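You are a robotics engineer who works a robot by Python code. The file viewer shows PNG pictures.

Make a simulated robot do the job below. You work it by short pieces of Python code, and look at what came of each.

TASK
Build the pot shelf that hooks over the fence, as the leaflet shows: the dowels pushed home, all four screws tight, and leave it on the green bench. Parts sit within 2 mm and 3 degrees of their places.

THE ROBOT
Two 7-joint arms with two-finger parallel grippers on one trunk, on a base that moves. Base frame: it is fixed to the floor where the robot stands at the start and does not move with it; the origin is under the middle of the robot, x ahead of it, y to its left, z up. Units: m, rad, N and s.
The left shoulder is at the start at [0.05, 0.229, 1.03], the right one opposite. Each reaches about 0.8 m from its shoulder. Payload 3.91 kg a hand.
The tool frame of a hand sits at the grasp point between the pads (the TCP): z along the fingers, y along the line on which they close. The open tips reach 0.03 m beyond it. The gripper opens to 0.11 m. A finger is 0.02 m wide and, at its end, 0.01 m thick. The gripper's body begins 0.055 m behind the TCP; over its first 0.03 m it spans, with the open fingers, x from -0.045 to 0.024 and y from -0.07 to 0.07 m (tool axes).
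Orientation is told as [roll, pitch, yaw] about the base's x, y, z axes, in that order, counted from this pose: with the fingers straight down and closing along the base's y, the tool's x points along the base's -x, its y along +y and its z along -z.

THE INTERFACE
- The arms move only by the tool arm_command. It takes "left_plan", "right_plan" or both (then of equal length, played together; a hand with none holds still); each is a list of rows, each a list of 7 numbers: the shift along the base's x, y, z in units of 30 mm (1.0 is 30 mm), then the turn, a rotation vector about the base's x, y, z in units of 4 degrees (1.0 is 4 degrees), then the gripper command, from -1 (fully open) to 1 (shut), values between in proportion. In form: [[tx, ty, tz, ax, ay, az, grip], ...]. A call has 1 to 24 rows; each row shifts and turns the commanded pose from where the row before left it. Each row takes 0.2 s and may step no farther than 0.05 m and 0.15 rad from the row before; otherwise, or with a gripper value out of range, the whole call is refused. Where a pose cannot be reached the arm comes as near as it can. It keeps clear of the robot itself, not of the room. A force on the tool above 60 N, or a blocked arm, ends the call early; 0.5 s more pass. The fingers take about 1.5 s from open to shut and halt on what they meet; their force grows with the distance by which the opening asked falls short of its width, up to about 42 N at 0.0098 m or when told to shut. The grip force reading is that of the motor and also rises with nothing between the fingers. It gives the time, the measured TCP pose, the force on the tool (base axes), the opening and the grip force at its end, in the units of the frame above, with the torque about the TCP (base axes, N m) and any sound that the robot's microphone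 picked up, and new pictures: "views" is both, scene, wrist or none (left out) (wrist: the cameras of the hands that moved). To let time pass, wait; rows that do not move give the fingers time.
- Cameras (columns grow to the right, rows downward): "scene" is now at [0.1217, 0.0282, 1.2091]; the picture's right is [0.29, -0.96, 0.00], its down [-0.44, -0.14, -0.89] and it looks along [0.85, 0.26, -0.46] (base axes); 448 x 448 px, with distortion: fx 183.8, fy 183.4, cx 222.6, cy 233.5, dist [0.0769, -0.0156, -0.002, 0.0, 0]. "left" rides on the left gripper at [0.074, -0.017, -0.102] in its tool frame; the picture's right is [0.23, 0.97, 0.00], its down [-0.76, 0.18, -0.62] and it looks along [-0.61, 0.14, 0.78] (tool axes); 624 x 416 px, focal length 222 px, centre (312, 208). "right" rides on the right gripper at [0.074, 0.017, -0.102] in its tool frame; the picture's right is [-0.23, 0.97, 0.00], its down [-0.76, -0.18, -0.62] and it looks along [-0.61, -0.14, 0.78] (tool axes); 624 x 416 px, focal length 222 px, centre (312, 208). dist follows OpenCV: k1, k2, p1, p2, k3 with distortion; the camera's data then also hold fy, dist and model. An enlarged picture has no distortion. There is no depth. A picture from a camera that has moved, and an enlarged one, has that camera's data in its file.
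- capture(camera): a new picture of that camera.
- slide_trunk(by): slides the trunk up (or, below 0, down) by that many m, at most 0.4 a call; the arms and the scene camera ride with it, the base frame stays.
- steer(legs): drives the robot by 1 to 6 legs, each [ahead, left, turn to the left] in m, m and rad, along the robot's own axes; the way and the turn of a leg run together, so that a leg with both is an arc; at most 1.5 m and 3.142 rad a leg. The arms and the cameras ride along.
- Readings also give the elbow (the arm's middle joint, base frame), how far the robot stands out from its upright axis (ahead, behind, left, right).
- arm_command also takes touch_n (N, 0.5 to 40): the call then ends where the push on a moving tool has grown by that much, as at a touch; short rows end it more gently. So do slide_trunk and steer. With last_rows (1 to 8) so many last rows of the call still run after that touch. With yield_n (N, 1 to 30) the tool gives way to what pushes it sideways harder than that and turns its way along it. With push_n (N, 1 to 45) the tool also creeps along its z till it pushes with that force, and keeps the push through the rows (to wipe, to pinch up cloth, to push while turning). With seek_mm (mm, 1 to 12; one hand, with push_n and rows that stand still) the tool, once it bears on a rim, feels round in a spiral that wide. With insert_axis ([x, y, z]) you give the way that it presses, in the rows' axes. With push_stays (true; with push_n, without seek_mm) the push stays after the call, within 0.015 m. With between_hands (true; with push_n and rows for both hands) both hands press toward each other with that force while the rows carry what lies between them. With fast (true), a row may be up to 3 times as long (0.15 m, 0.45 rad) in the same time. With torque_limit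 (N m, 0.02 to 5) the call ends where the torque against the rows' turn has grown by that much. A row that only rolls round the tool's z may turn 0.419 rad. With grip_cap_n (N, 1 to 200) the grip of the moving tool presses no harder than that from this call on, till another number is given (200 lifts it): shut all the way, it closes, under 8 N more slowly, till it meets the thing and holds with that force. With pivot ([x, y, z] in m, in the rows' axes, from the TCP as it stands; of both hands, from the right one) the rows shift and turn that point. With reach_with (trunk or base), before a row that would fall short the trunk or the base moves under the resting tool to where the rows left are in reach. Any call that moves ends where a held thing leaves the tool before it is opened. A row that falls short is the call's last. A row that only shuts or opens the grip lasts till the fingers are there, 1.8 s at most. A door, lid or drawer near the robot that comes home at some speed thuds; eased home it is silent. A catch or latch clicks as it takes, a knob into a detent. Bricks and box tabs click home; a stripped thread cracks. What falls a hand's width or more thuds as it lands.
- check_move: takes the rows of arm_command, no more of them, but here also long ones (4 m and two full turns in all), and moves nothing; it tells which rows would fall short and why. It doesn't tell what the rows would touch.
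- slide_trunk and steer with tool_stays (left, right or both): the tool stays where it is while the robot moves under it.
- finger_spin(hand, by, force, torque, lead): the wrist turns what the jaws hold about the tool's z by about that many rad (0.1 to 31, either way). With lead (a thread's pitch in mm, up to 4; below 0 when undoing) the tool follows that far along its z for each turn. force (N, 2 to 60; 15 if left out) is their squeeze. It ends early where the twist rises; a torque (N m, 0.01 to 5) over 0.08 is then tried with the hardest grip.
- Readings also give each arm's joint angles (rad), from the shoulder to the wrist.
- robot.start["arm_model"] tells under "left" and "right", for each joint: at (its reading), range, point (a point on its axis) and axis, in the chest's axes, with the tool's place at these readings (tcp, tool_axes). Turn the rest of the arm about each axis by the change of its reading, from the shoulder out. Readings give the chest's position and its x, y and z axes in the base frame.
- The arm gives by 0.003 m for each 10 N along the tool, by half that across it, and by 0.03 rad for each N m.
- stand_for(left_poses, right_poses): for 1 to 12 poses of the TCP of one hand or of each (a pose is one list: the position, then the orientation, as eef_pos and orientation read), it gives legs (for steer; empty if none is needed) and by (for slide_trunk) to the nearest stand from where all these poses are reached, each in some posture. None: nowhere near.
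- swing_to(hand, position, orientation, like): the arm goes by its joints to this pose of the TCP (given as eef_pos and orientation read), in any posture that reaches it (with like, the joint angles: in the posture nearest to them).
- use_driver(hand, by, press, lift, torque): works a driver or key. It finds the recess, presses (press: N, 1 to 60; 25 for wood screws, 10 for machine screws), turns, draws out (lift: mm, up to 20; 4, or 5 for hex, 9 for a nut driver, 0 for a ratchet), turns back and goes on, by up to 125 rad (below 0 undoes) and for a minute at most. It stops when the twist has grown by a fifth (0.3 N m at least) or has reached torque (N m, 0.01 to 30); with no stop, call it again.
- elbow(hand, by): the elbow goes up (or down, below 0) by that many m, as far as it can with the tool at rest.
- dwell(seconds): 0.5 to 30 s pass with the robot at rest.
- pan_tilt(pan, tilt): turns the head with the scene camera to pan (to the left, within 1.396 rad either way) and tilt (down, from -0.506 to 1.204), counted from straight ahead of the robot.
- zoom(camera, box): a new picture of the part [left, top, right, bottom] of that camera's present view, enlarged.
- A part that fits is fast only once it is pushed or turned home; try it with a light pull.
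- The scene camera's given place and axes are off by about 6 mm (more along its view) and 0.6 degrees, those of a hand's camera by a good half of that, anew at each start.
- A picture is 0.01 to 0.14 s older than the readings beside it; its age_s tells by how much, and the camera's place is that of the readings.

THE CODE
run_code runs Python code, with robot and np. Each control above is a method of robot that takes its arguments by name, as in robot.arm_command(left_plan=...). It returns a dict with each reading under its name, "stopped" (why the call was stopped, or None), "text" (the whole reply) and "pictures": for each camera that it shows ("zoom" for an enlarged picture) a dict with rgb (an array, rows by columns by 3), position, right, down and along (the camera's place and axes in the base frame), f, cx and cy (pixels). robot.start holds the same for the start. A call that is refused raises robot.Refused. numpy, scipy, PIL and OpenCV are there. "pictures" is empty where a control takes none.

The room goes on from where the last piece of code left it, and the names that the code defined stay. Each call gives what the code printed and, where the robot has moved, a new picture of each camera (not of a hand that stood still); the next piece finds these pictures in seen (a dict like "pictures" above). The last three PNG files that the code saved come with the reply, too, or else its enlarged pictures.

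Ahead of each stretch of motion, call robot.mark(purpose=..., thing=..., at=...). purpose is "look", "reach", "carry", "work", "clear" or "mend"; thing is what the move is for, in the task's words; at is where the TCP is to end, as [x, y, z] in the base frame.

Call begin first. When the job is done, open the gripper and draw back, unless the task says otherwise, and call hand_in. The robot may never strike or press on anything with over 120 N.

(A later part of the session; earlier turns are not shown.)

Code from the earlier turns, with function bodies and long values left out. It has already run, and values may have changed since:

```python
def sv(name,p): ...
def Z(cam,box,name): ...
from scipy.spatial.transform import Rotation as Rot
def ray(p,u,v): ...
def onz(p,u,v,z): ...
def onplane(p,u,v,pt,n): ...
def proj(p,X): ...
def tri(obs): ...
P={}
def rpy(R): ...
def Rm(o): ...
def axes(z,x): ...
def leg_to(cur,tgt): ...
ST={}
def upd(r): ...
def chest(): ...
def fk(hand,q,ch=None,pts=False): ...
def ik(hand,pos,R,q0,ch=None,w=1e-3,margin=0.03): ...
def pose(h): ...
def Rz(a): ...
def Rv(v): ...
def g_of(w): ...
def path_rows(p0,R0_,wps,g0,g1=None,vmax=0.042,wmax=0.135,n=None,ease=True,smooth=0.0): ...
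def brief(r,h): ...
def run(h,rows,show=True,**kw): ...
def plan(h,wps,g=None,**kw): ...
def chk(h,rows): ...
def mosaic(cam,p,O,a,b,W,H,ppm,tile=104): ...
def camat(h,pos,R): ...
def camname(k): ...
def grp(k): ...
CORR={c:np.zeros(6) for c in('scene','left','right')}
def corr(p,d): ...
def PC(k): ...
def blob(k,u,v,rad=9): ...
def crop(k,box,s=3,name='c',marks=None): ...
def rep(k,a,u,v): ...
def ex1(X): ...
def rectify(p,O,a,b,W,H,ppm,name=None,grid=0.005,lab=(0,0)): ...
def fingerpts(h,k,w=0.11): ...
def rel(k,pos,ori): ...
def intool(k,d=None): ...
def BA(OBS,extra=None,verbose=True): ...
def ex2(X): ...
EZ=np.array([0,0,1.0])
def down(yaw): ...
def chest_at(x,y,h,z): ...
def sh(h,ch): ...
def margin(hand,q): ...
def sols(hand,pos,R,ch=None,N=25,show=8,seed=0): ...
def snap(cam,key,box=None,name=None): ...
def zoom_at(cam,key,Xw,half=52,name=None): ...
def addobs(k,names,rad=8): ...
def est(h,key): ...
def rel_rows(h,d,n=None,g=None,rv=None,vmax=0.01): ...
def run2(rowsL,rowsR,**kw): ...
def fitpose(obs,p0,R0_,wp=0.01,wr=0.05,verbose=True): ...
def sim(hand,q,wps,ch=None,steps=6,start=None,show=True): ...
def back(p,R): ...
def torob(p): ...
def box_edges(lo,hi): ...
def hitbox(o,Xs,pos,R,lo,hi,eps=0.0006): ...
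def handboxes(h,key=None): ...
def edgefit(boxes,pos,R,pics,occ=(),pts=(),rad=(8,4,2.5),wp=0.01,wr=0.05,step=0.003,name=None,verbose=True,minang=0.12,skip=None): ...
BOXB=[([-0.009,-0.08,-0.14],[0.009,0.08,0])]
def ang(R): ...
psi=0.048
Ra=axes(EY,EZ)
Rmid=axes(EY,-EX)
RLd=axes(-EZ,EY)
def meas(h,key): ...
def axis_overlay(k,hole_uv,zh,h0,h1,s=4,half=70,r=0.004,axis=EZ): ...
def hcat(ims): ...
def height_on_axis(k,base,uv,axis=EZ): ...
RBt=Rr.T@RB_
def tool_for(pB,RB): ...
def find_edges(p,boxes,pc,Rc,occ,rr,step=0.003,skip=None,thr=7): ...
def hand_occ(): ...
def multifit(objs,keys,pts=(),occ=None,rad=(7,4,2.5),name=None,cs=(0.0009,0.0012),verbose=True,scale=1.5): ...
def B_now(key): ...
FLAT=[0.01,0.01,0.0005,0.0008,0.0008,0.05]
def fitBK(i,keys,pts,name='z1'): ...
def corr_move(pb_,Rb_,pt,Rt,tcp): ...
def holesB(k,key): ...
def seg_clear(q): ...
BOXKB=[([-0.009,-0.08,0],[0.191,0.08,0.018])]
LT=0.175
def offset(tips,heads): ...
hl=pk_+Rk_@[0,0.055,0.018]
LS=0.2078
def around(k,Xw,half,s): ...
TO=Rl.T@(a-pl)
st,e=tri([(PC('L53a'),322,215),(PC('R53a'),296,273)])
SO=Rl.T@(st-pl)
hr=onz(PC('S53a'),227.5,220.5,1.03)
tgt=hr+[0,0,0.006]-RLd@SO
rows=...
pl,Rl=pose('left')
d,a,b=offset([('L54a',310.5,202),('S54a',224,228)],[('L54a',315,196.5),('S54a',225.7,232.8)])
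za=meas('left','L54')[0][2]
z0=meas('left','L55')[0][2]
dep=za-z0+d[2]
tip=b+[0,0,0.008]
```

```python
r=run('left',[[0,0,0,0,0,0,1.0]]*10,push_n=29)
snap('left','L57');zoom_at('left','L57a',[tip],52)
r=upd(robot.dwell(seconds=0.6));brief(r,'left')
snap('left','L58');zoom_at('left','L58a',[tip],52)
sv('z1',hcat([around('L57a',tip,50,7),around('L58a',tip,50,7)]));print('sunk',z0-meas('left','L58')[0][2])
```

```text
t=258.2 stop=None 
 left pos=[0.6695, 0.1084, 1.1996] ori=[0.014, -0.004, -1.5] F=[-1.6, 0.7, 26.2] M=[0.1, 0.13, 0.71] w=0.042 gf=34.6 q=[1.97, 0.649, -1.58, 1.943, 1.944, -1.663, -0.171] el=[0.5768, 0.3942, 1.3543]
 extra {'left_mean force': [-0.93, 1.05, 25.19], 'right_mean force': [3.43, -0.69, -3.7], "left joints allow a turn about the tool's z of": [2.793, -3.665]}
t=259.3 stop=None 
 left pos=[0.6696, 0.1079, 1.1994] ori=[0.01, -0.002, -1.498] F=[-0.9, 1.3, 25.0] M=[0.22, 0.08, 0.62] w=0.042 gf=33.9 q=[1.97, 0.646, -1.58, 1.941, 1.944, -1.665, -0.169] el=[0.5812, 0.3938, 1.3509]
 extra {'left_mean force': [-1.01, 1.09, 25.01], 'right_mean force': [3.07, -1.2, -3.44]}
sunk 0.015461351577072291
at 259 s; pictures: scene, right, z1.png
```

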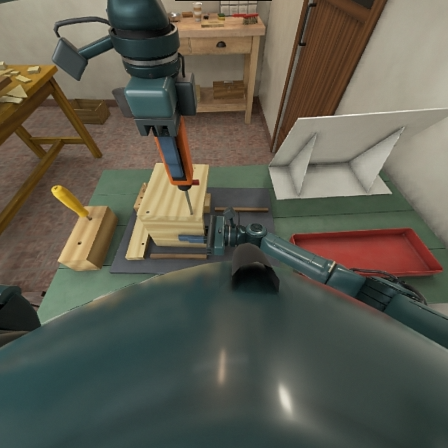

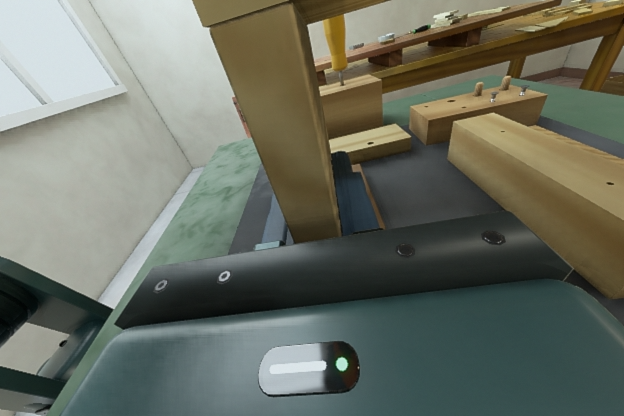

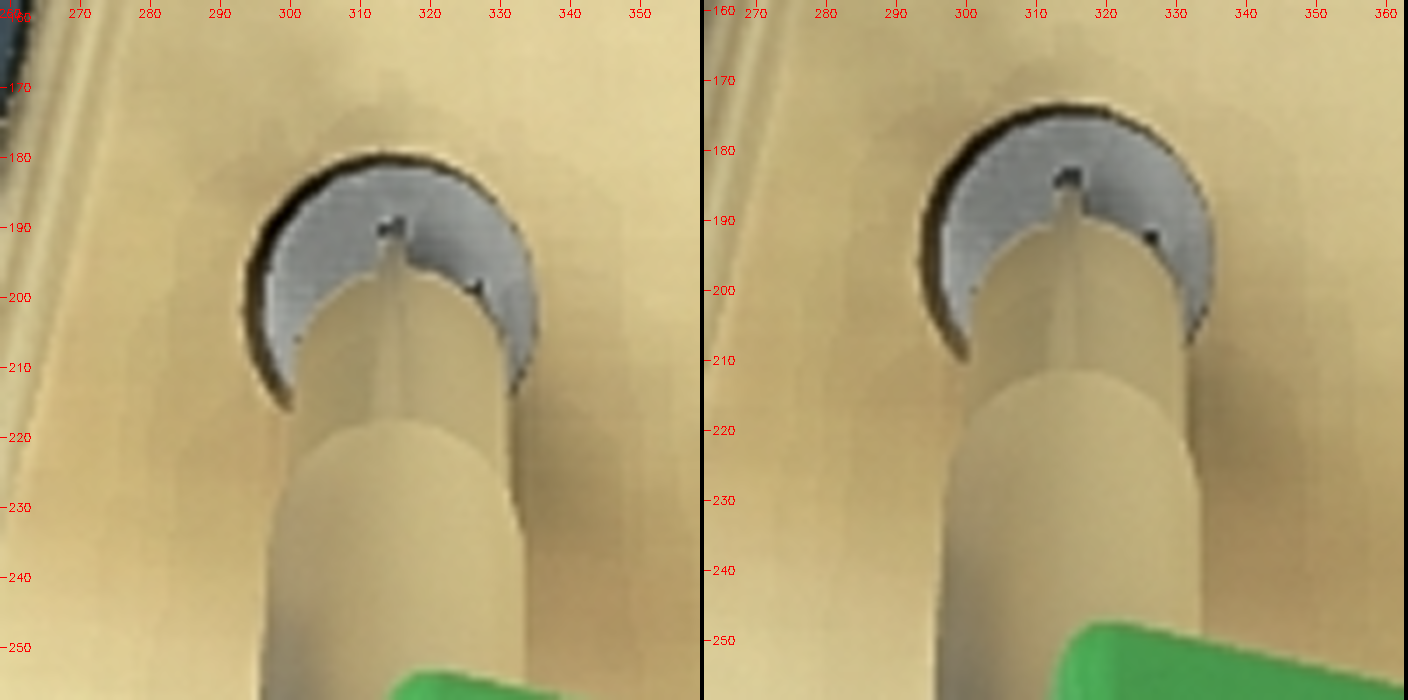

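```python
Dh=np.array([0.6243,0.4286,0.930])
robot.mark(purpose='carry',thing='electric driver',at=[0.6243,0.4286,1.04])
p0,_=pose('left');TO=np.array([-0.002,0.0003,0.1726])
tgt=Dh+[0,0,0.007]-RLd@TO
rows=rel_rows('left',[0,0,0.013],n=1)+path_rows(p0,RLd,[(p0+[0,0,0.018],RLd),([0.645,0.29,1.225],RLd),(tgt+[0,-0.01,0.035],RLd),(tgt,RLd)],1.0,vmax=0.036)
r=run('left',rows)
snap('left','L59');pl,Rl=pose('left');tip=pl+Rl@TO
zoom_at('left','L59a',[tip],52);zoom_at('scene','S59a',[tip],38);zoom_at('scene','S59b',[(hl+hr)/2],38,'z2')
sv('z1',hcat([around('L59a',tip,50,7),around('S59a',tip,50,7)]))
```

```text
t=262.3 stop=None 
 left pos=[0.625, 0.4342, 1.1089] ori=[0.003, 0.002, -1.523] F=[0.5, -0.1, -4.0] M=[-0.04, 0.01, -0.03] w=0.0419 gf=34.5 q=[1.766, 1.623, -1.597, 2.03, 1.635, -1.723, -1.094] el=[0.3458, 0.5385, 1.2521]
 extra {"left joints allow a turn about the tool's z of": [1.92, -4.014]}
at 264 s; pictures: scene, right, left, z2.png, z1.png
```

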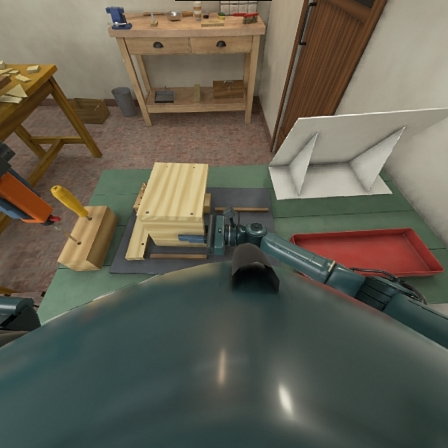

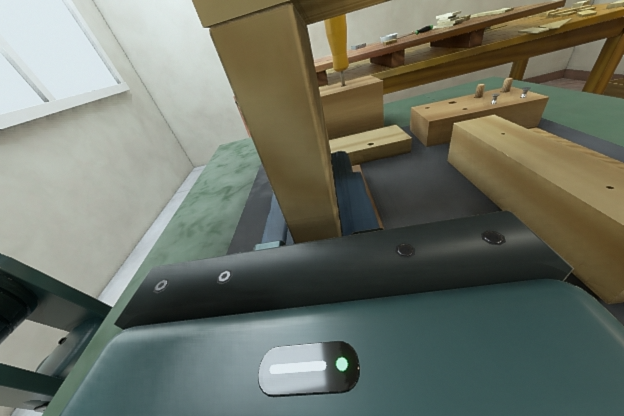

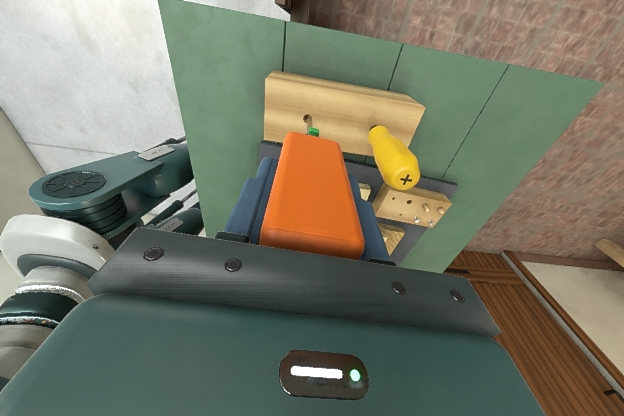

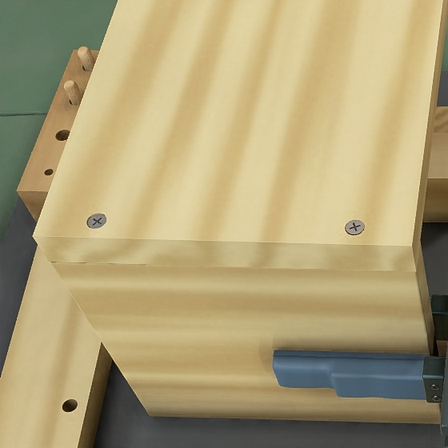

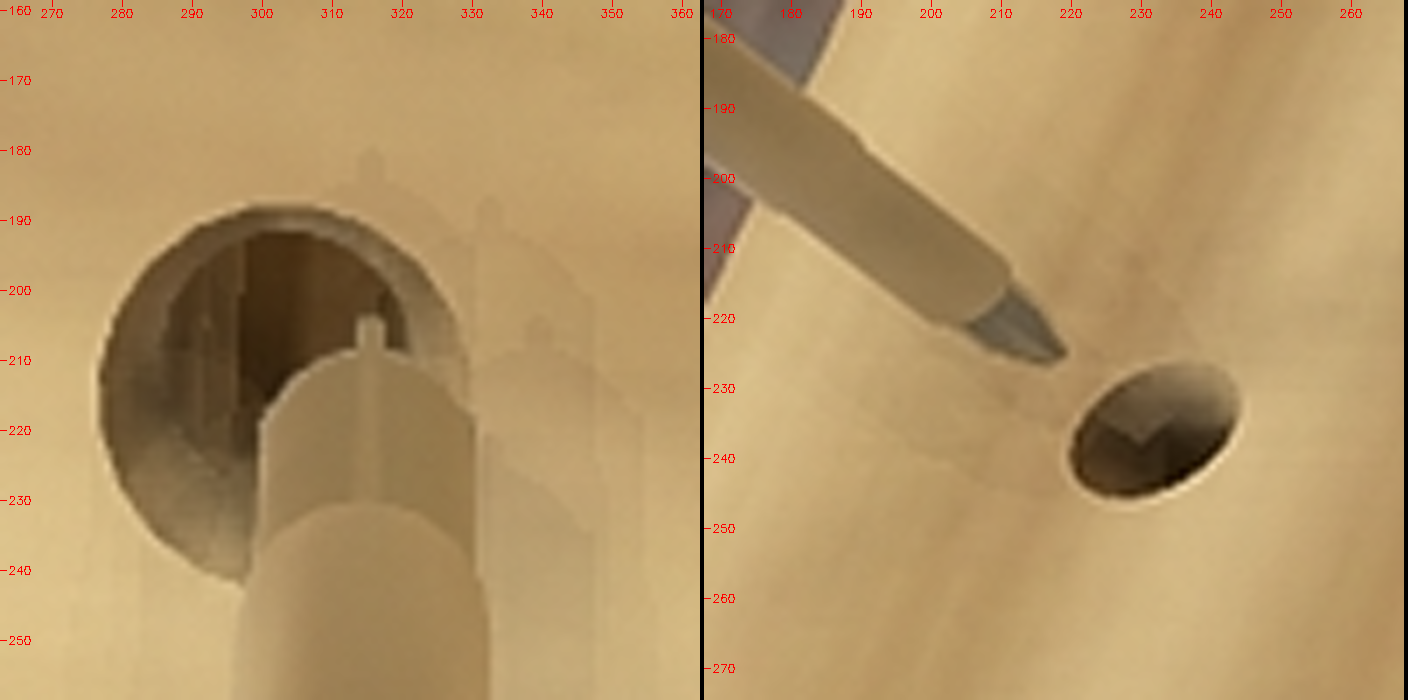

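```python
import inspect
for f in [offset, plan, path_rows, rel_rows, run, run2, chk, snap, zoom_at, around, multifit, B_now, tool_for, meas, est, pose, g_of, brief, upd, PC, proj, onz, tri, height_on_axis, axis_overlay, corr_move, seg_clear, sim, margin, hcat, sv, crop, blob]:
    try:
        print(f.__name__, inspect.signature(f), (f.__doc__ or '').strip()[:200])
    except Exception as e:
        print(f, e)
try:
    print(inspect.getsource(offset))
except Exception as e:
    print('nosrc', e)
print(list(P.keys())[-12:])
print(pose('left'), pose('right'))
```

```text
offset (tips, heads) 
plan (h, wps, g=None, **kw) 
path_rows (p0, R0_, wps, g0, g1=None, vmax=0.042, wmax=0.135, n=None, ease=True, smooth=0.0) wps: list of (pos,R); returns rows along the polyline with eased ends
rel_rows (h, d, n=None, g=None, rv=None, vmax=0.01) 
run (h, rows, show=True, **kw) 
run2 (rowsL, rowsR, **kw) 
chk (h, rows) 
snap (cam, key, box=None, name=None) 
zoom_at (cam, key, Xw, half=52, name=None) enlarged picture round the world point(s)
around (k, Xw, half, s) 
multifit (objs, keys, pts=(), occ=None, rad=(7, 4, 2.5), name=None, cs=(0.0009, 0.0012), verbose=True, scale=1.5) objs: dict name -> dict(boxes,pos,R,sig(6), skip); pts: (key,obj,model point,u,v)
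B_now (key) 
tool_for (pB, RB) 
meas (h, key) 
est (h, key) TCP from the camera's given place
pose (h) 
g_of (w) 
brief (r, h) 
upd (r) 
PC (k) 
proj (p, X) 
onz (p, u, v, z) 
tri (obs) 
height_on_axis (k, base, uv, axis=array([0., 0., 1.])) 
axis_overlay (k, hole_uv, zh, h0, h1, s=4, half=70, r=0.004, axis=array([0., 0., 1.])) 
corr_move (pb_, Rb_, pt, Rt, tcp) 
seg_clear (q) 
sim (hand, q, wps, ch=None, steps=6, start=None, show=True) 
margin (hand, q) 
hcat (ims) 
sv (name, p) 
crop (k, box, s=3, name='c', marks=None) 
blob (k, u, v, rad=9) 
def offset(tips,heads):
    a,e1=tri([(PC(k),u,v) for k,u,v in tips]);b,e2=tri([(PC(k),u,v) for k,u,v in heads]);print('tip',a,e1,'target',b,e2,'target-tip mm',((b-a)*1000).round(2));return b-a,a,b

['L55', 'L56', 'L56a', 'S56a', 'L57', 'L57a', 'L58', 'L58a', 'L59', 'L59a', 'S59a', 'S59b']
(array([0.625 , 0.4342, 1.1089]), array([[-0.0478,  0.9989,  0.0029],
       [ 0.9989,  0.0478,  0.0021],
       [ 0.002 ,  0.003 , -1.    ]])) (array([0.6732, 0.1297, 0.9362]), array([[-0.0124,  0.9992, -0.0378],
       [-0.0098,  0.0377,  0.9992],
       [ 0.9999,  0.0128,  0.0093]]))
at 264 s; pictures: none, as the robot has not moved
```

```python
d,a,b=offset([('L59a',315,215),('S59a',218.5,225.5)],[('L59a',303,214.5),('S59a',232,236)])
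```

```text
tip [0.626  0.4319 0.9367] [0.0004, 0.0004] target [0.6243 0.4292 0.9296] [0.0002, 0.0002] target-tip mm [-1.69 -2.71 -7.06]
at 264 s; pictures: none, as the robot has not moved
```

```python
robot.mark(purpose='carry',thing='electric driver back into its stand',at=[0.6235,0.4315,1.039])
rows=rel_rows('left',[-0.0017,-0.0027,-0.001],n=1)+rel_rows('left',[0,0,-0.072],n=12)
r=run('left',rows,touch_n=6)
snap('left','L60');snap('scene','S60')
sv('a',hcat([P['L60']['rgb'],P['S60']['rgb'][:416]]))
```

```text
t=268.0 stop=None 
 left pos=[0.6226, 0.4286, 1.0382] ori=[0.003, 0.0, -1.523] F=[-0.6, 0.3, -1.2] M=[0.06, 0.05, -0.01] w=0.0419 gf=34.3 q=[1.621, 1.637, -1.696, 2.056, 1.532, -1.503, -1.086] el=[0.3432, 0.5392, 1.2519]
 extra {"left joints allow a turn about the tool's z of": [1.92, -4.014]}
at 268 s; pictures: scene, left, a.png
```

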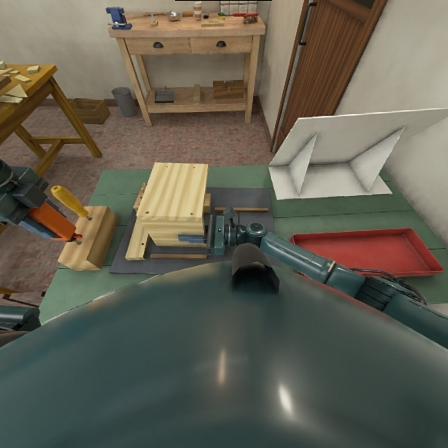

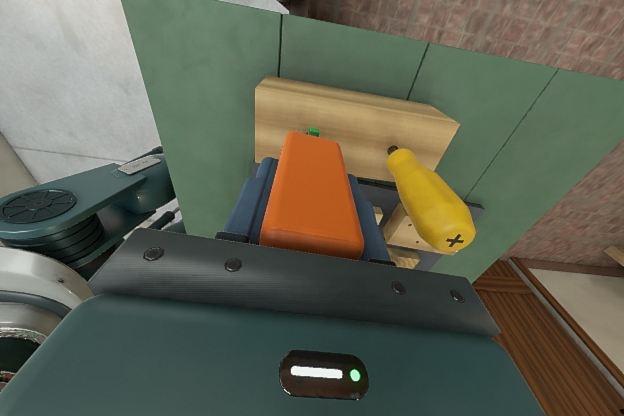

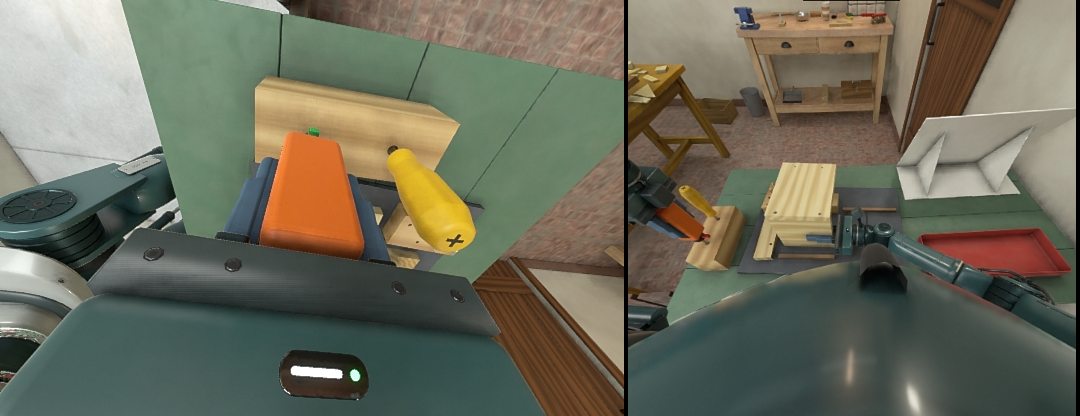

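```python
r=run('left',rel_rows('left',[0,0,-0.006],n=4),touch_n=3)
```

```text
t=269.1 stop=stopped in row 2 (left hand): the force on the tool changed by as much as was asked; the commanded pose now lies on the row's line, as far along as the tool got 
 left pos=[0.6228, 0.4284, 1.0382] ori=[0.003, 0.0, -1.523] F=[-0.1, 0.1, -1.5] M=[-0.06, 0.04, 0.01] w=0.0419 gf=34.6 q=[1.62, 1.635, -1.695, 2.056, 1.532, -1.503, -1.084] el=[0.3429, 0.5395, 1.2472]
 extra {"left joints allow a turn about the tool's z of": [1.92, -4.014], 'stopped in row 2 (left hand)': "the force on the tool changed by as much as was asked; the commanded pose now lies on the row's line, as far along as the tool got"}
at 269 s; pictures: scene
```

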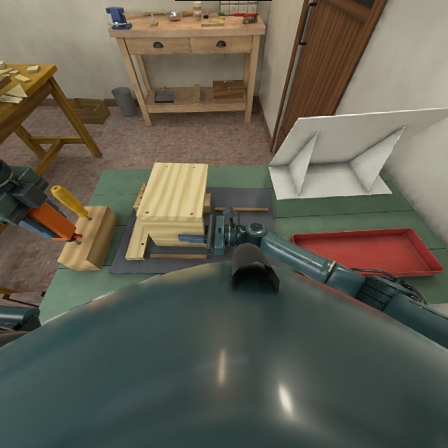

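```python
robot.mark(purpose='clear',thing='electric driver',at=[0.623,0.428,1.135])
g=g_of(0.062)
rows=[[0,0,0,0,0,0,g]]*2
r=run('left',rows)
p,R=pose('left')
r=run('left',plan('left',[(p+[0,0,0.097],RLd)],g=g,vmax=0.03))
pR,RR=pose('right')
Rq=Rv(np.array([-np.sin(psi),np.cos(psi),0])*(-np.pi/4))@Ra
wR=[(pR+[0,0,0.05],Ra),(np.array([0.72,0.05,1.03]),Rq),(np.array([0.82,-0.10,1.04]),Rmid)]
q=sim('right',np.array(ST['right_joint angles']),wR);print(seg_clear(q))
rowsR=plan('right',wR,vmax=0.03,wmax=0.1);print(len(rowsR));chk('right',rowsR)
```

```text
t=269.9 stop=None 
 left pos=[0.6227, 0.4277, 1.0371] ori=[0.003, 0.0, -1.523] F=[-0.1, 0.4, -0.5] M=[-0.01, 0.04, -0.01] w=0.0617 gf=0.0 q=[1.62, 1.637, -1.695, 2.059, 1.532, -1.503, -1.08] el=[0.3446, 0.5361, 1.2486]
 extra {'left_mean force': [0.15, 0.26, -0.57], 'right_mean force': [0.32, 0.25, -3.14], "left joints allow a turn about the tool's z of": [1.92, -4.014]}
t=271.4 stop=None 
 left pos=[0.6235, 0.429, 1.1363] ori=[0.003, 0.0, -1.521] F=[1.0, -0.4, 0.3] M=[-0.03, -0.02, -0.01] w=0.0617 gf=0.0 q=[1.737, 1.607, -1.477, 2.025, 1.681, -1.803, -1.073] el=[0.3537, 0.5377, 1.2544]
 extra {"left joints allow a turn about the tool's z of": [1.92, -4.014]}
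[0.673 0.13  0.986] [ 0.67  0.31 -1.23  1.5   2.41 -0.58  1.45] m 0.44 err 0.0 el [ 0.521 -0.311  1.021]
[0.72 0.05 1.03] [ 0.66  0.44 -0.98  1.54  2.3  -0.8   0.84] m 0.48 err 0.0 el [ 0.513 -0.349  1.032]
[ 0.82 -0.1   1.04] [ 0.78  0.46 -0.71  1.06  2.35 -1.34 -0.02] m 0.52 err 0.0 el [ 0.537 -0.359  1.061]
0.14476252010817914
19
every row is in reach
at 271 s; pictures: scene, right, left
```

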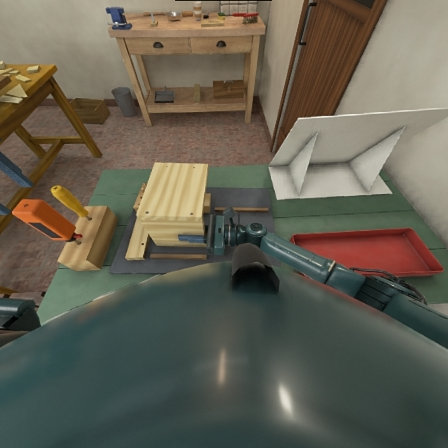

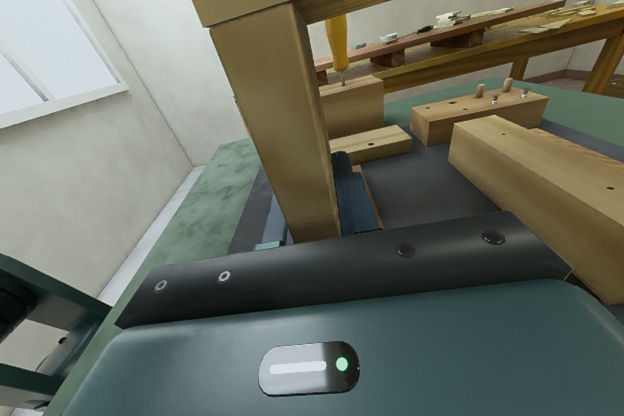

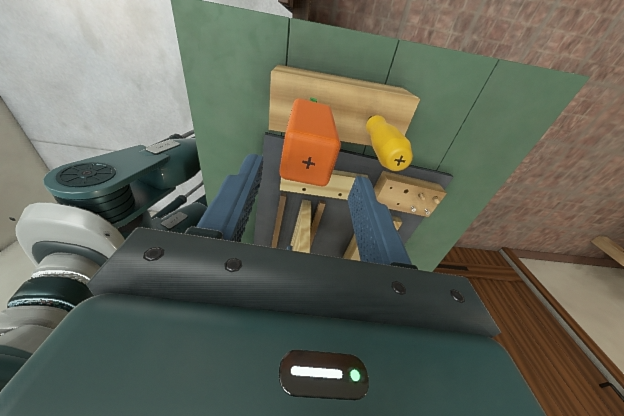

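```python
robot.mark(purpose='carry',thing='floor board with the back',at=[0.82,-0.10,1.04])
r=run('right',rowsR)
snap('scene','S61');snap('right','R61')
zoom_at('scene','S61a',np.array([0.82,0.17,0.9]),half=50,name='a')
```

```text
t=275.6 stop=None 
 right pos=[0.8209, -0.1002, 1.0399] ori=[1.57, -0.002, 0.055] F=[0.6, -0.3, -5.9] M=[-0.19, -0.23, -0.03] w=0.0176 gf=42.3 q=[0.778, 0.45, -0.688, 1.059, 2.328, -1.354, -0.016] el=[0.538, -0.356, 1.0602]
 extra {"right joints allow a turn about the tool's z of": [3.142, -3.142]}
at 276 s; pictures: scene, right, a.png
```

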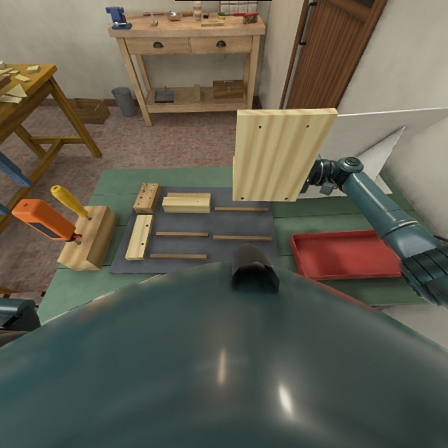

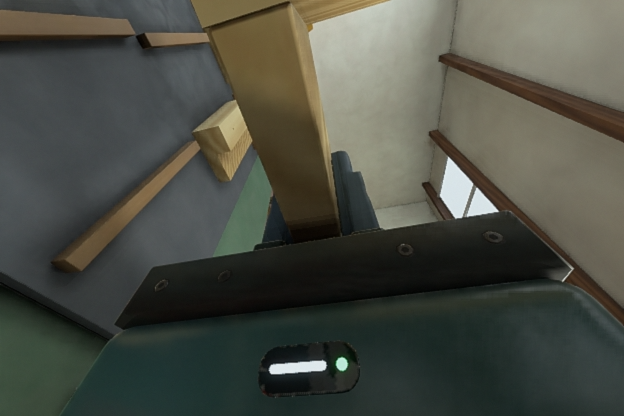

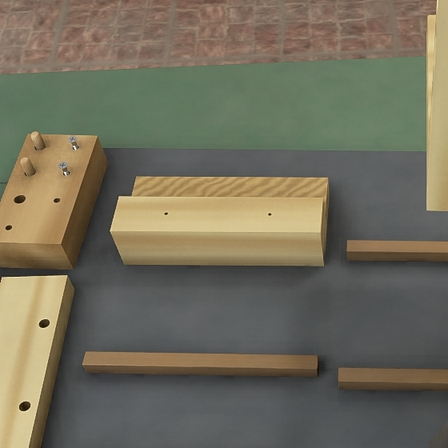

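```python
BOXH=[([0,-0.08,-0.04],[0.036,0.08,0]),([0.036,-0.08,-0.04],[0.080,0.08,-0.024])]
pB,RB=B_now('R61')
zoom_at('scene','S61b',pB+[0,0,0.09],half=75)
objs={'H':dict(boxes=BOXH,pos=np.array([0.8015,0.168,0.9125]),R=Rz(0.055),sig=FLAT),
      'A':dict(boxes=BOXB+BOXKB,pos=pB,R=RB,sig=[0.004]*3+[0.02]*3)}
O=multifit(objs,['S61a','R61','S61b'],name='a')
pr,Rr=meas('right','R61')
print('Bt',Rr.T@(O['A'][0]-pr),'rot',Rot.from_matrix(Rr.T@O['A'][1]@RBt.T).as_rotvec())
print(Rot.from_matrix(O['H'][1]).as_rotvec())
```

```text
n 1092 med 0.21 {'R61': [-0.2, 0.2, -0.3, -0.2, -1.1, 0.2], 'S61': [-0.3, -0.0, 0.2, -1.9, -0.3, -0.1]}
H [0.7994 0.1688 0.9126] moved [-2.1  0.8  0.1  0.4 -1.2  2.3] sd [0.76 0.82 0.43 0.76 0.78 1.67]
A [ 0.7414 -0.0698  1.0398] moved [ -0.5   1.1   0.3   5.6   0.3 -14.4] sd [0.68 0.75 0.45 1.5  1.78 2.37]
Bt [ 0.0769 -0.0001  0.0348] rot [-0.0056 -0.0144 -0.    ]
[ 0.0003 -0.0012  0.0573]
at 276 s; pictures: a.png
```

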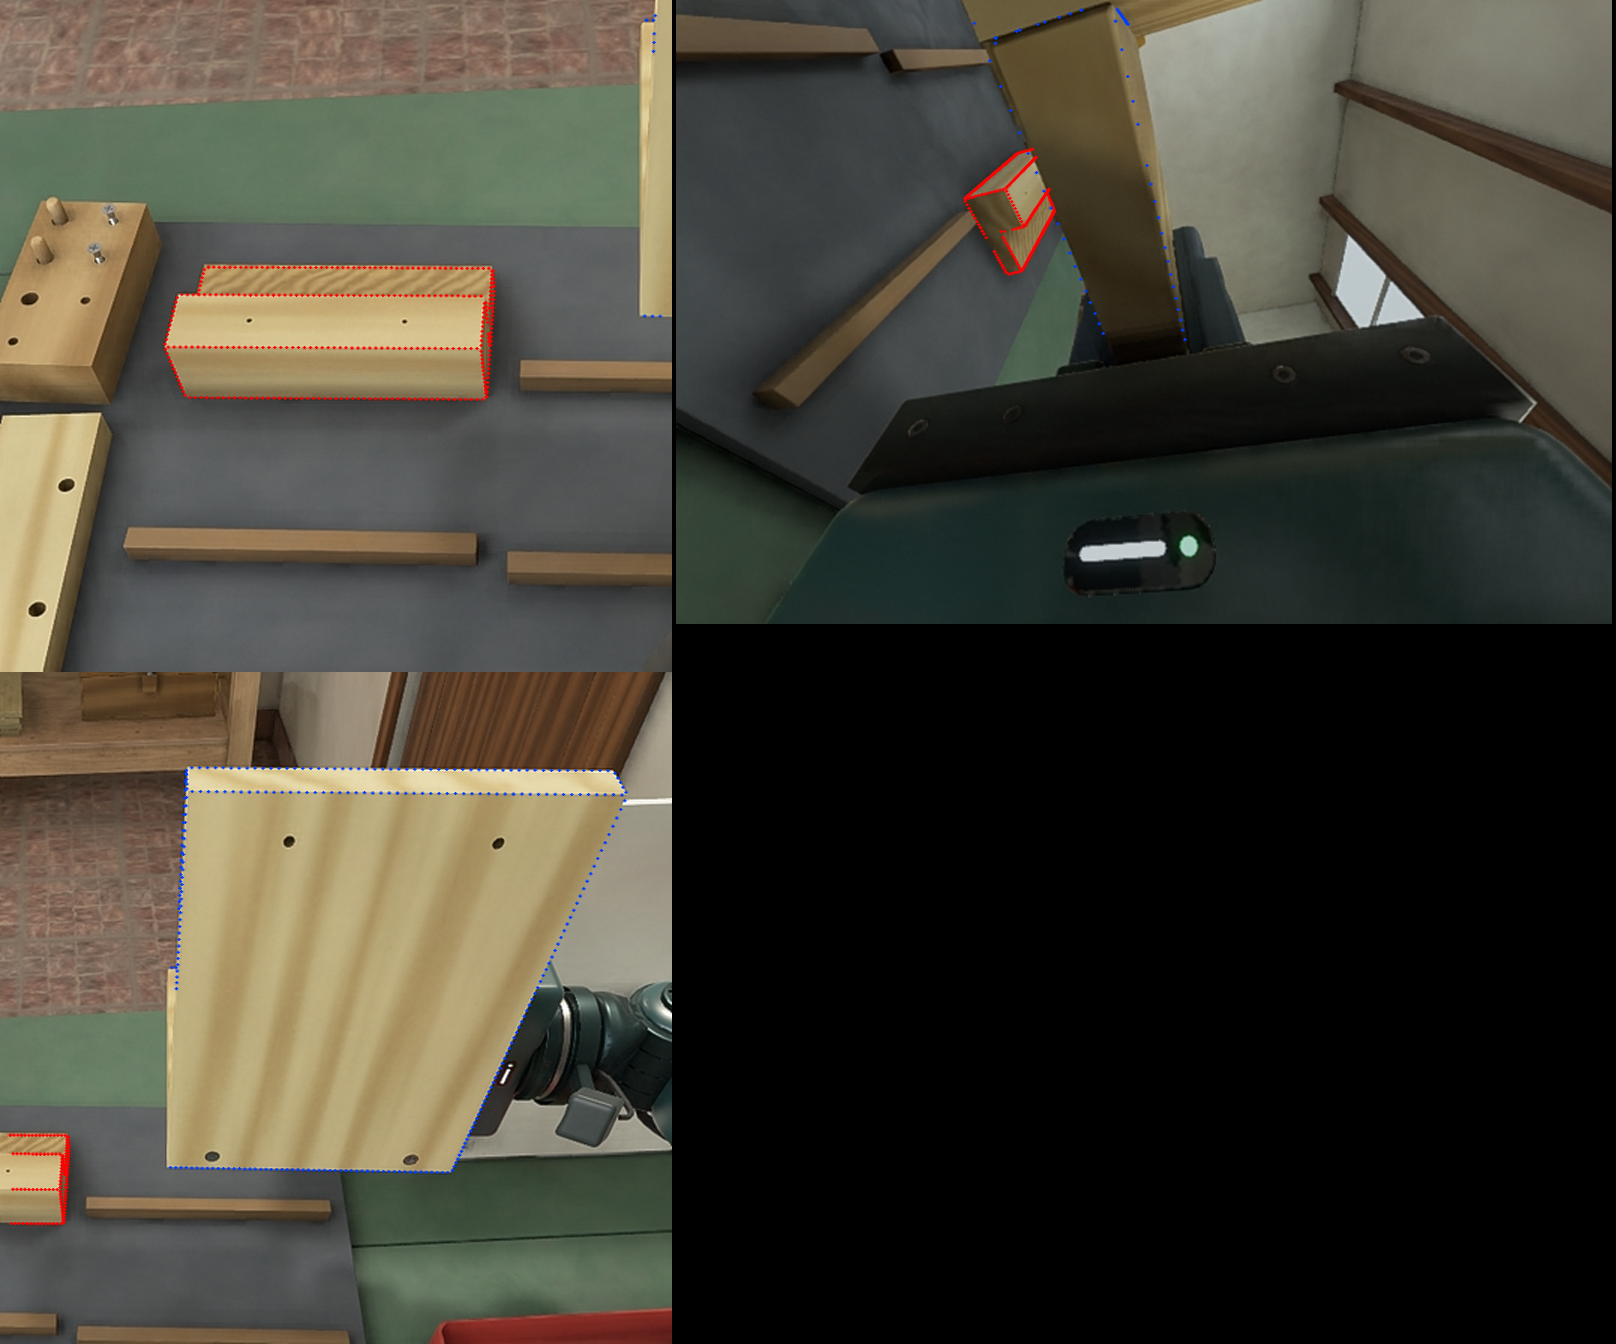

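```python
Bt=Rr.T@(O['A'][0]-pr);RBt=Rr.T@O['A'][1]
pH,RH=O['H'];pA,RA=O['A']
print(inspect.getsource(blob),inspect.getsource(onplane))
import numpy as np
cS=corr(P['S61a'],CORR['scene']+np.array([-0.3,0,0.2,-1.9,-0.3,-0.1])*1e-3);cSb=corr(P['S61b'],CORR['scene']+np.array([-0.3,0,0.2,-1.9,-0.3,-0.1])*1e-3)
for uv in [(165.8,213.7),(269.8,214.3)]:
    u,v=blob('S61a',*uv,rad=4)[:2];X_=onz(cS,u,v,pH[2]);print(u,v,RH.T@(X_-pH))
for uv in [(192.7,112.7),(332,114)]:
    u,v=blob('S61b',*uv,rad=7)[:2];X_=onplane(cSb,u,v,pA+RA@[0,0,0.018],RA[:,2]);print(u,v,RA.T@(X_-pA))
RLh=Rz(0.057-0.048)@RLd
gH=pH+RH@[0.018,0,0.010]
print(gH)
wL=[(np.array([0.70,0.30,1.12]),RLh),(gH+[0,0,0.075],RLh),(gH,RLh),(gH+[0,0,0.04],RLh),(np.array([0.623,-0.02,0.96]),RLd),(np.array([0.623,-0.02,0.9225]),RLd)]
q=sim('left',np.array(ST['left_joint angles']),wL)
```

```text
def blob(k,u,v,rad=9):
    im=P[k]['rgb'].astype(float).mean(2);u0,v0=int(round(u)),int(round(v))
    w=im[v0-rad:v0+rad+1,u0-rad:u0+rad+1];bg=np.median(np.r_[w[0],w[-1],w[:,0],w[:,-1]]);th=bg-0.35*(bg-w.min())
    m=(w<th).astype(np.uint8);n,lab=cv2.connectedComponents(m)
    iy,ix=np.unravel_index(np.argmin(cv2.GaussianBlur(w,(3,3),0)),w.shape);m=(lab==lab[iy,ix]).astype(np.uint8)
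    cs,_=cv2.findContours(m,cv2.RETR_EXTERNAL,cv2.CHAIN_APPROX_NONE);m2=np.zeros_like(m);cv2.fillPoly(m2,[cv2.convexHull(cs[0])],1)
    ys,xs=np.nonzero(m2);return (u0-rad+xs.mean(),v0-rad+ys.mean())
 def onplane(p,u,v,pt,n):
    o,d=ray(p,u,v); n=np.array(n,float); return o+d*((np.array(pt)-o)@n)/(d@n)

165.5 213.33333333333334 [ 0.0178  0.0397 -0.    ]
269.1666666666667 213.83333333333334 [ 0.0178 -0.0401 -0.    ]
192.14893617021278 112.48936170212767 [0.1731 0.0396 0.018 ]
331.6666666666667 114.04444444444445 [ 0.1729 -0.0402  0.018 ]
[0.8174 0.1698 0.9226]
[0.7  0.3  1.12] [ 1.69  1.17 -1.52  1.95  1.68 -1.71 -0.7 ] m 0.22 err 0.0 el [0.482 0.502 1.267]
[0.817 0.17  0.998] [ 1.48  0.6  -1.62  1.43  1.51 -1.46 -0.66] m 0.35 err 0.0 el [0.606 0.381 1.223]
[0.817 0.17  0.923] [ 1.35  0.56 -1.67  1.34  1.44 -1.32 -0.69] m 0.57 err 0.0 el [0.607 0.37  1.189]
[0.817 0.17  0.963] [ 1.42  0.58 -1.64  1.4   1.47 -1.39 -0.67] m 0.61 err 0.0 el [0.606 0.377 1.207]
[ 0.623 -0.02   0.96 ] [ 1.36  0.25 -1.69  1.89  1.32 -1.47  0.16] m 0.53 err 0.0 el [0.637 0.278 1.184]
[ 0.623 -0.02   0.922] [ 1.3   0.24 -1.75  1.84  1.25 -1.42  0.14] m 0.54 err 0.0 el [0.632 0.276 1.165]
at 276 s; pictures: none, as the robot has not moved
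```

```python
robot.mark(purpose='reach',thing='hook',at=[float(x) for x in gH])
g=g_of(0.058)
rows=plan('left',[(np.array([0.70,0.30,1.115]),RLh),(gH+[-0.01,0.01,0.09],RLh),(gH+[0,0,0.04],RLh)],g=g,vmax=0.038)
r=run('left',rows)
snap('left','L62');snap('scene','S62')
zoom_at('scene','S62a',gH,half=50)
O=multifit({'H':dict(boxes=BOXH,pos=pH,R=RH,sig=FLAT)},['L62','S62a'],name='a')
pl,Rl=meas('left','L62');print(pl,O['H'][1].T@(pl-O['H'][0]),Rot.from_matrix(O['H'][1]@RLd.T@Rz(-0.048).T@Rl.T@RLd@RLd.T).as_rotvec() if False else '',Rot.from_matrix(O['H'][1]).as_rotvec())
```

```text
t=278.4 stop=None 
 left pos=[0.816, 0.1683, 0.9614] ori=[-0.001, 0.004, -1.515] F=[0.8, 0.9, -0.4] M=[-0.01, -0.02, 0.02] w=0.0576 gf=0.1 q=[1.421, 0.579, -1.662, 1.396, 1.475, -1.381, -0.663] el=[0.605, 0.3744, 1.2097]
 extra {"left joints allow a turn about the tool's z of": [2.269, -3.665]}
n 147 med 0.36 {'L62': [-0.3, -0.1, -0.0, 0.0, -0.0, -0.1], 'S62': [0.0, -0.4, -0.0, 0.4, 0.0, 0.2]}
H [0.7947 0.1697 0.9125] moved [ -4.7   0.9  -0.1  -0.   -0.  -71.7] sd [0.93 1.89 0.49 0.8  0.8  7.13]
[0.8162 0.1689 0.9612] [ 0.0215 -0.0005  0.0487]  [ 0.0003 -0.0013 -0.0144]
at 278 s; pictures: scene, left, a.png
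```

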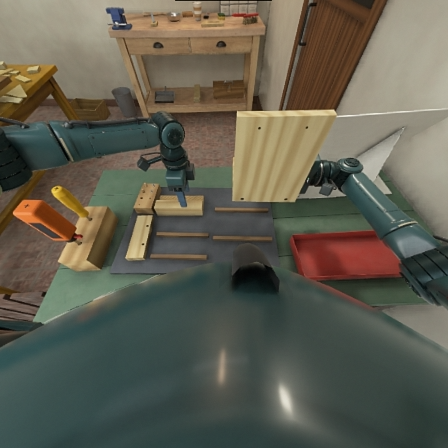

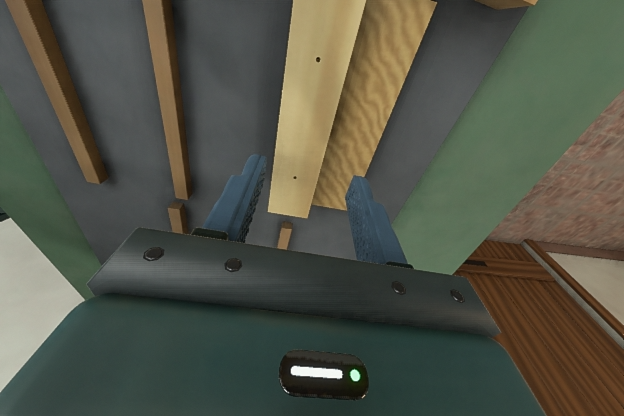

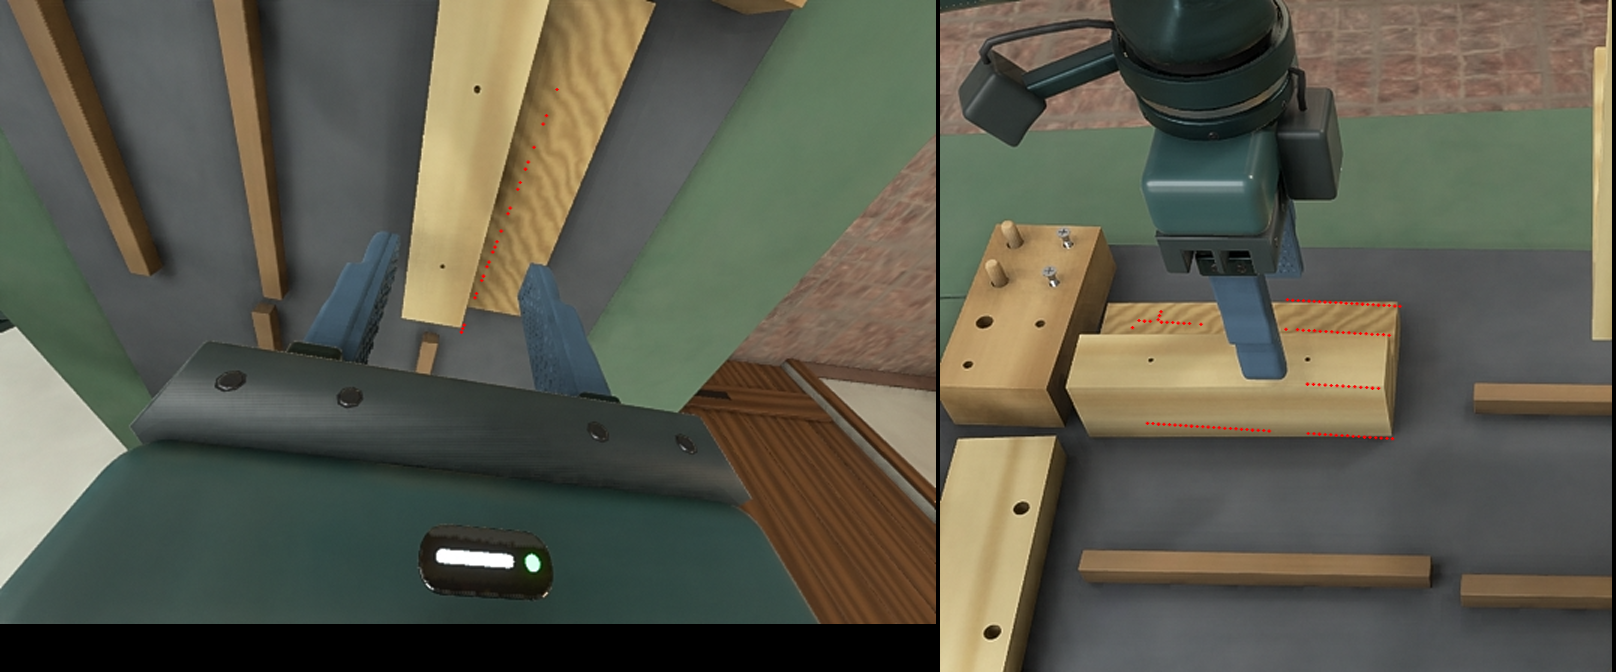

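```python
pil=np.array([pH+RH@[0.018,0.04,0],pH+RH@[0.018,-0.04,0]])
print(proj(PC('L62'),pil),blob('L62',318,59,5),blob('L62',295,177,4))
print(proj(PC('S62a'),pil),blob('S62a',140.5,240,4),blob('S62a',245,239.5,4))
print([onz(PC('L62'),*uv,0.9125) for uv in [blob('L62',318,59,5),blob('L62',295,177,4)]],pil)
print(proj(PC('S62a'),np.array([pl+Rl@[0,-0.034,0.03],pl+Rl@[0,0.034,0.03]])))
```

```text
[[323.3035 111.1917]
 [299.6665 205.8638]] (np.float64(317.6666666666667), np.float64(59.0)) (np.float64(294.5), np.float64(177.0))
[[174.2626 230.2873]
 [277.8979 230.8015]] (np.float64(140.0), np.float64(239.5)) (np.float64(244.5), np.float64(239.0))
[array([0.8033, 0.2357, 0.9125]), array([0.8087, 0.1567, 0.9125])] [[0.8151 0.2098 0.9126]
 [0.8197 0.1299 0.9126]]
[[216.5393 248.9913]
 [228.1608 182.2613]]
at 278 s; pictures: none, as the robot has not moved
```

```python
c0=np.array([0.806,0.1962,0.9125]);R0=Rz(0.068)
O=multifit({'H':dict(boxes=BOXH,pos=c0-R0@[0.018,0,0],R=R0,sig=FLAT)},['L62','S62a'],name='a')
pH,RH=O['H'];yH=Rot.from_matrix(RH).as_rotvec()[2];print(pH,yH)
gH=pH+RH@[0.018,0,0.010];print(gH,pl)
print(ST.get('sound'),[k for k in ST])
```

```text
n 452 med 0.21 {'L62': [-0.0, 0.3, 0.5, -0.1, -0.4, -0.8], 'S62': [-0.6, 0.0, -0.1, -0.9, -0.4, 0.2]}
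H [0.7882 0.1935 0.9125] moved [ 0.2 -1.5  0.   0.1 -0.7  1.7] sd [0.73 0.78 0.42 0.78 0.78 1.58]
[0.7882 0.1935 0.9125] 0.069722490463632
[0.8061 0.1948 0.9225] [0.8162 0.1689 0.9612]
None ['stopped', 'time_s', 'left_eef_pos', 'left_orientation', 'left_wrist_force', 'left_moment', 'left_width', 'left_finger_force', 'left_joint angles', 'left_elbow', 'right_eef_pos', 'right_orientation', 'right_wrist_force', 'right_moment', 'right_width', 'right_finger_force', 'right_joint angles', 'right_elbow', 'trunk travel left (down, up)', 'robot x, y, heading', 'stands out', 'chest position', 'chest axes', 'head pan, tilt', "right joints allow a turn about the tool's z of", "left joints allow a turn about the tool's z of", 'left_mean force', 'right_mean force', 'stopped in row 4 (left hand)', 'stopped in row 9 (left hand)', 'stopped in row 9 (right hand)', 'stopped in row 5 (right hand)', 'stopped in row 12 (left hand)', 'stopped in row 8 (left hand)', 'stopped in row 2 (left hand)']
at 278 s; pictures: a.png
```

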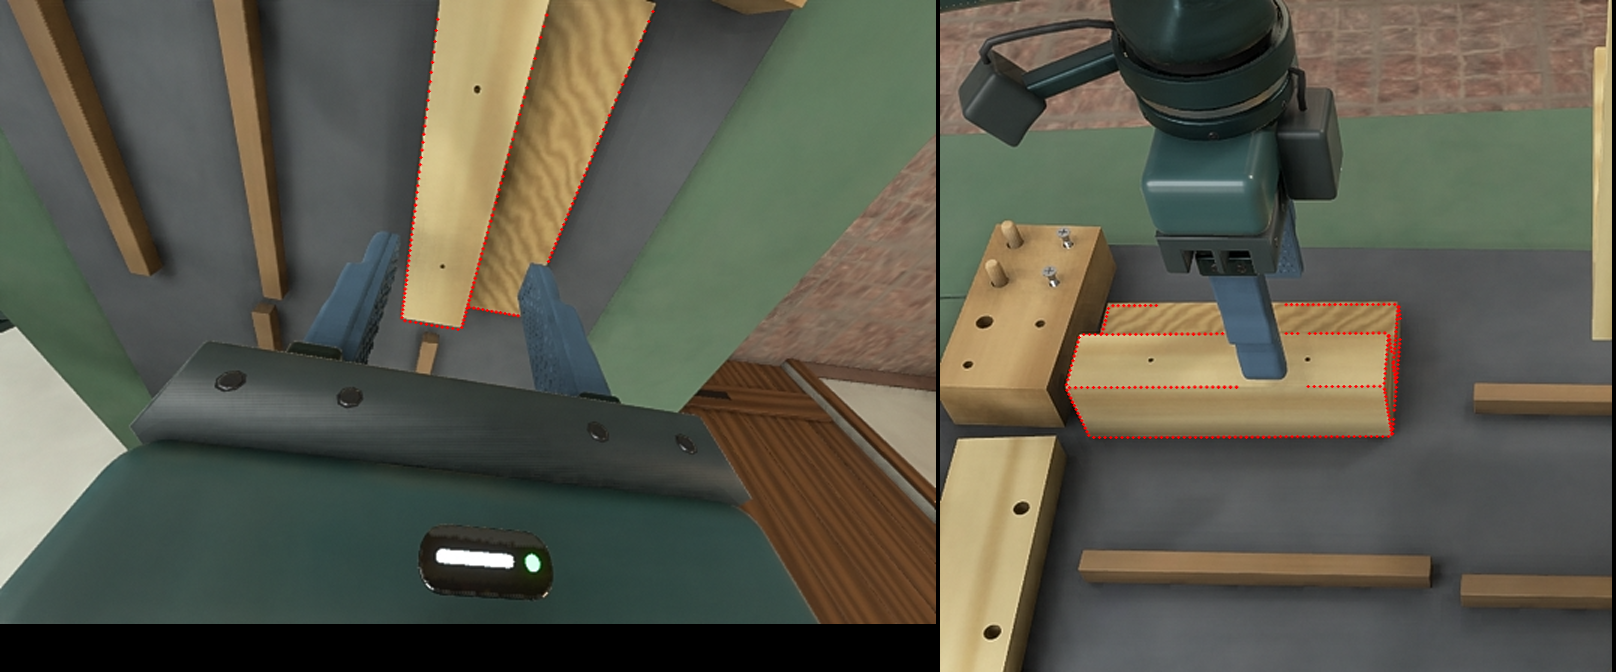

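```python
robot.mark(purpose='reach',thing='hook',at=[float(x) for x in gH])
RLh=Rz(yH-0.048)@RLd
rows=plan('left',[(gH+[0,0,0.03],RLh),(gH,RLh)],vmax=0.018)
r=run('left',rows)
snap('left','L63')
zoom_at('scene','S63a',gH,half=50)
O=multifit({'H':dict(boxes=BOXH,pos=pH,R=RH,sig=FLAT)},['L63','S63a'],name='a')
pl,Rl=meas('left','L63');print(O['H'][1].T@(pl-O['H'][0]))
off=O['H'][1].T@(pl-O['H'][0])
if abs(off[0]-0.018)<0.004 and abs(off[1])<0.01:
    r=run('left',[[0,0,0,0,0,0,1.0]])
```

```text
t=279.9 stop=None 
 left pos=[0.805, 0.1962, 0.9212] ori=[0.001, -0.002, -1.497] F=[0.2, -0.6, -0.4] M=[-0.01, 0.0, 0.0] w=0.0576 gf=0.0 q=[1.374, 0.644, -1.71, 1.419, 1.449, -1.295, -0.675] el=[0.5945, 0.3895, 1.1966]
 extra {"left joints allow a turn about the tool's z of": [2.269, -3.665]}
n 332 med 0.18 {'L63': [0.5, -1.0, 1.5, 0.1, -0.2, -0.7], 'S63': [-0.0, 0.2, -0.6, -0.8, -0.1, 0.3]}
H [0.7865 0.1948 0.913 ] moved [-1.7  1.3  0.4  0.1 -0.6  1.5] sd [0.74 1.18 0.43 0.78 0.79 1.92]
[0.0187 0.0003 0.0085]
t=280.6 stop=None 
 left pos=[0.8054, 0.196, 0.9208] ori=[-0.001, -0.004, -1.497] F=[-0.7, 0.2, -0.1] M=[-0.05, -0.03, -0.06] w=0.0354 gf=42.0 q=[1.37, 0.644, -1.705, 1.415, 1.45, -1.292, -0.681] el=[0.5948, 0.3944, 1.1953]
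 extra {'left_mean force': [-0.36, 0.31, -0.17], 'right_mean force': [0.09, -0.29, -4.89], "left joints allow a turn about the tool's z of": [2.269, -3.665]}
at 281 s; pictures: scene, left, a.png
```

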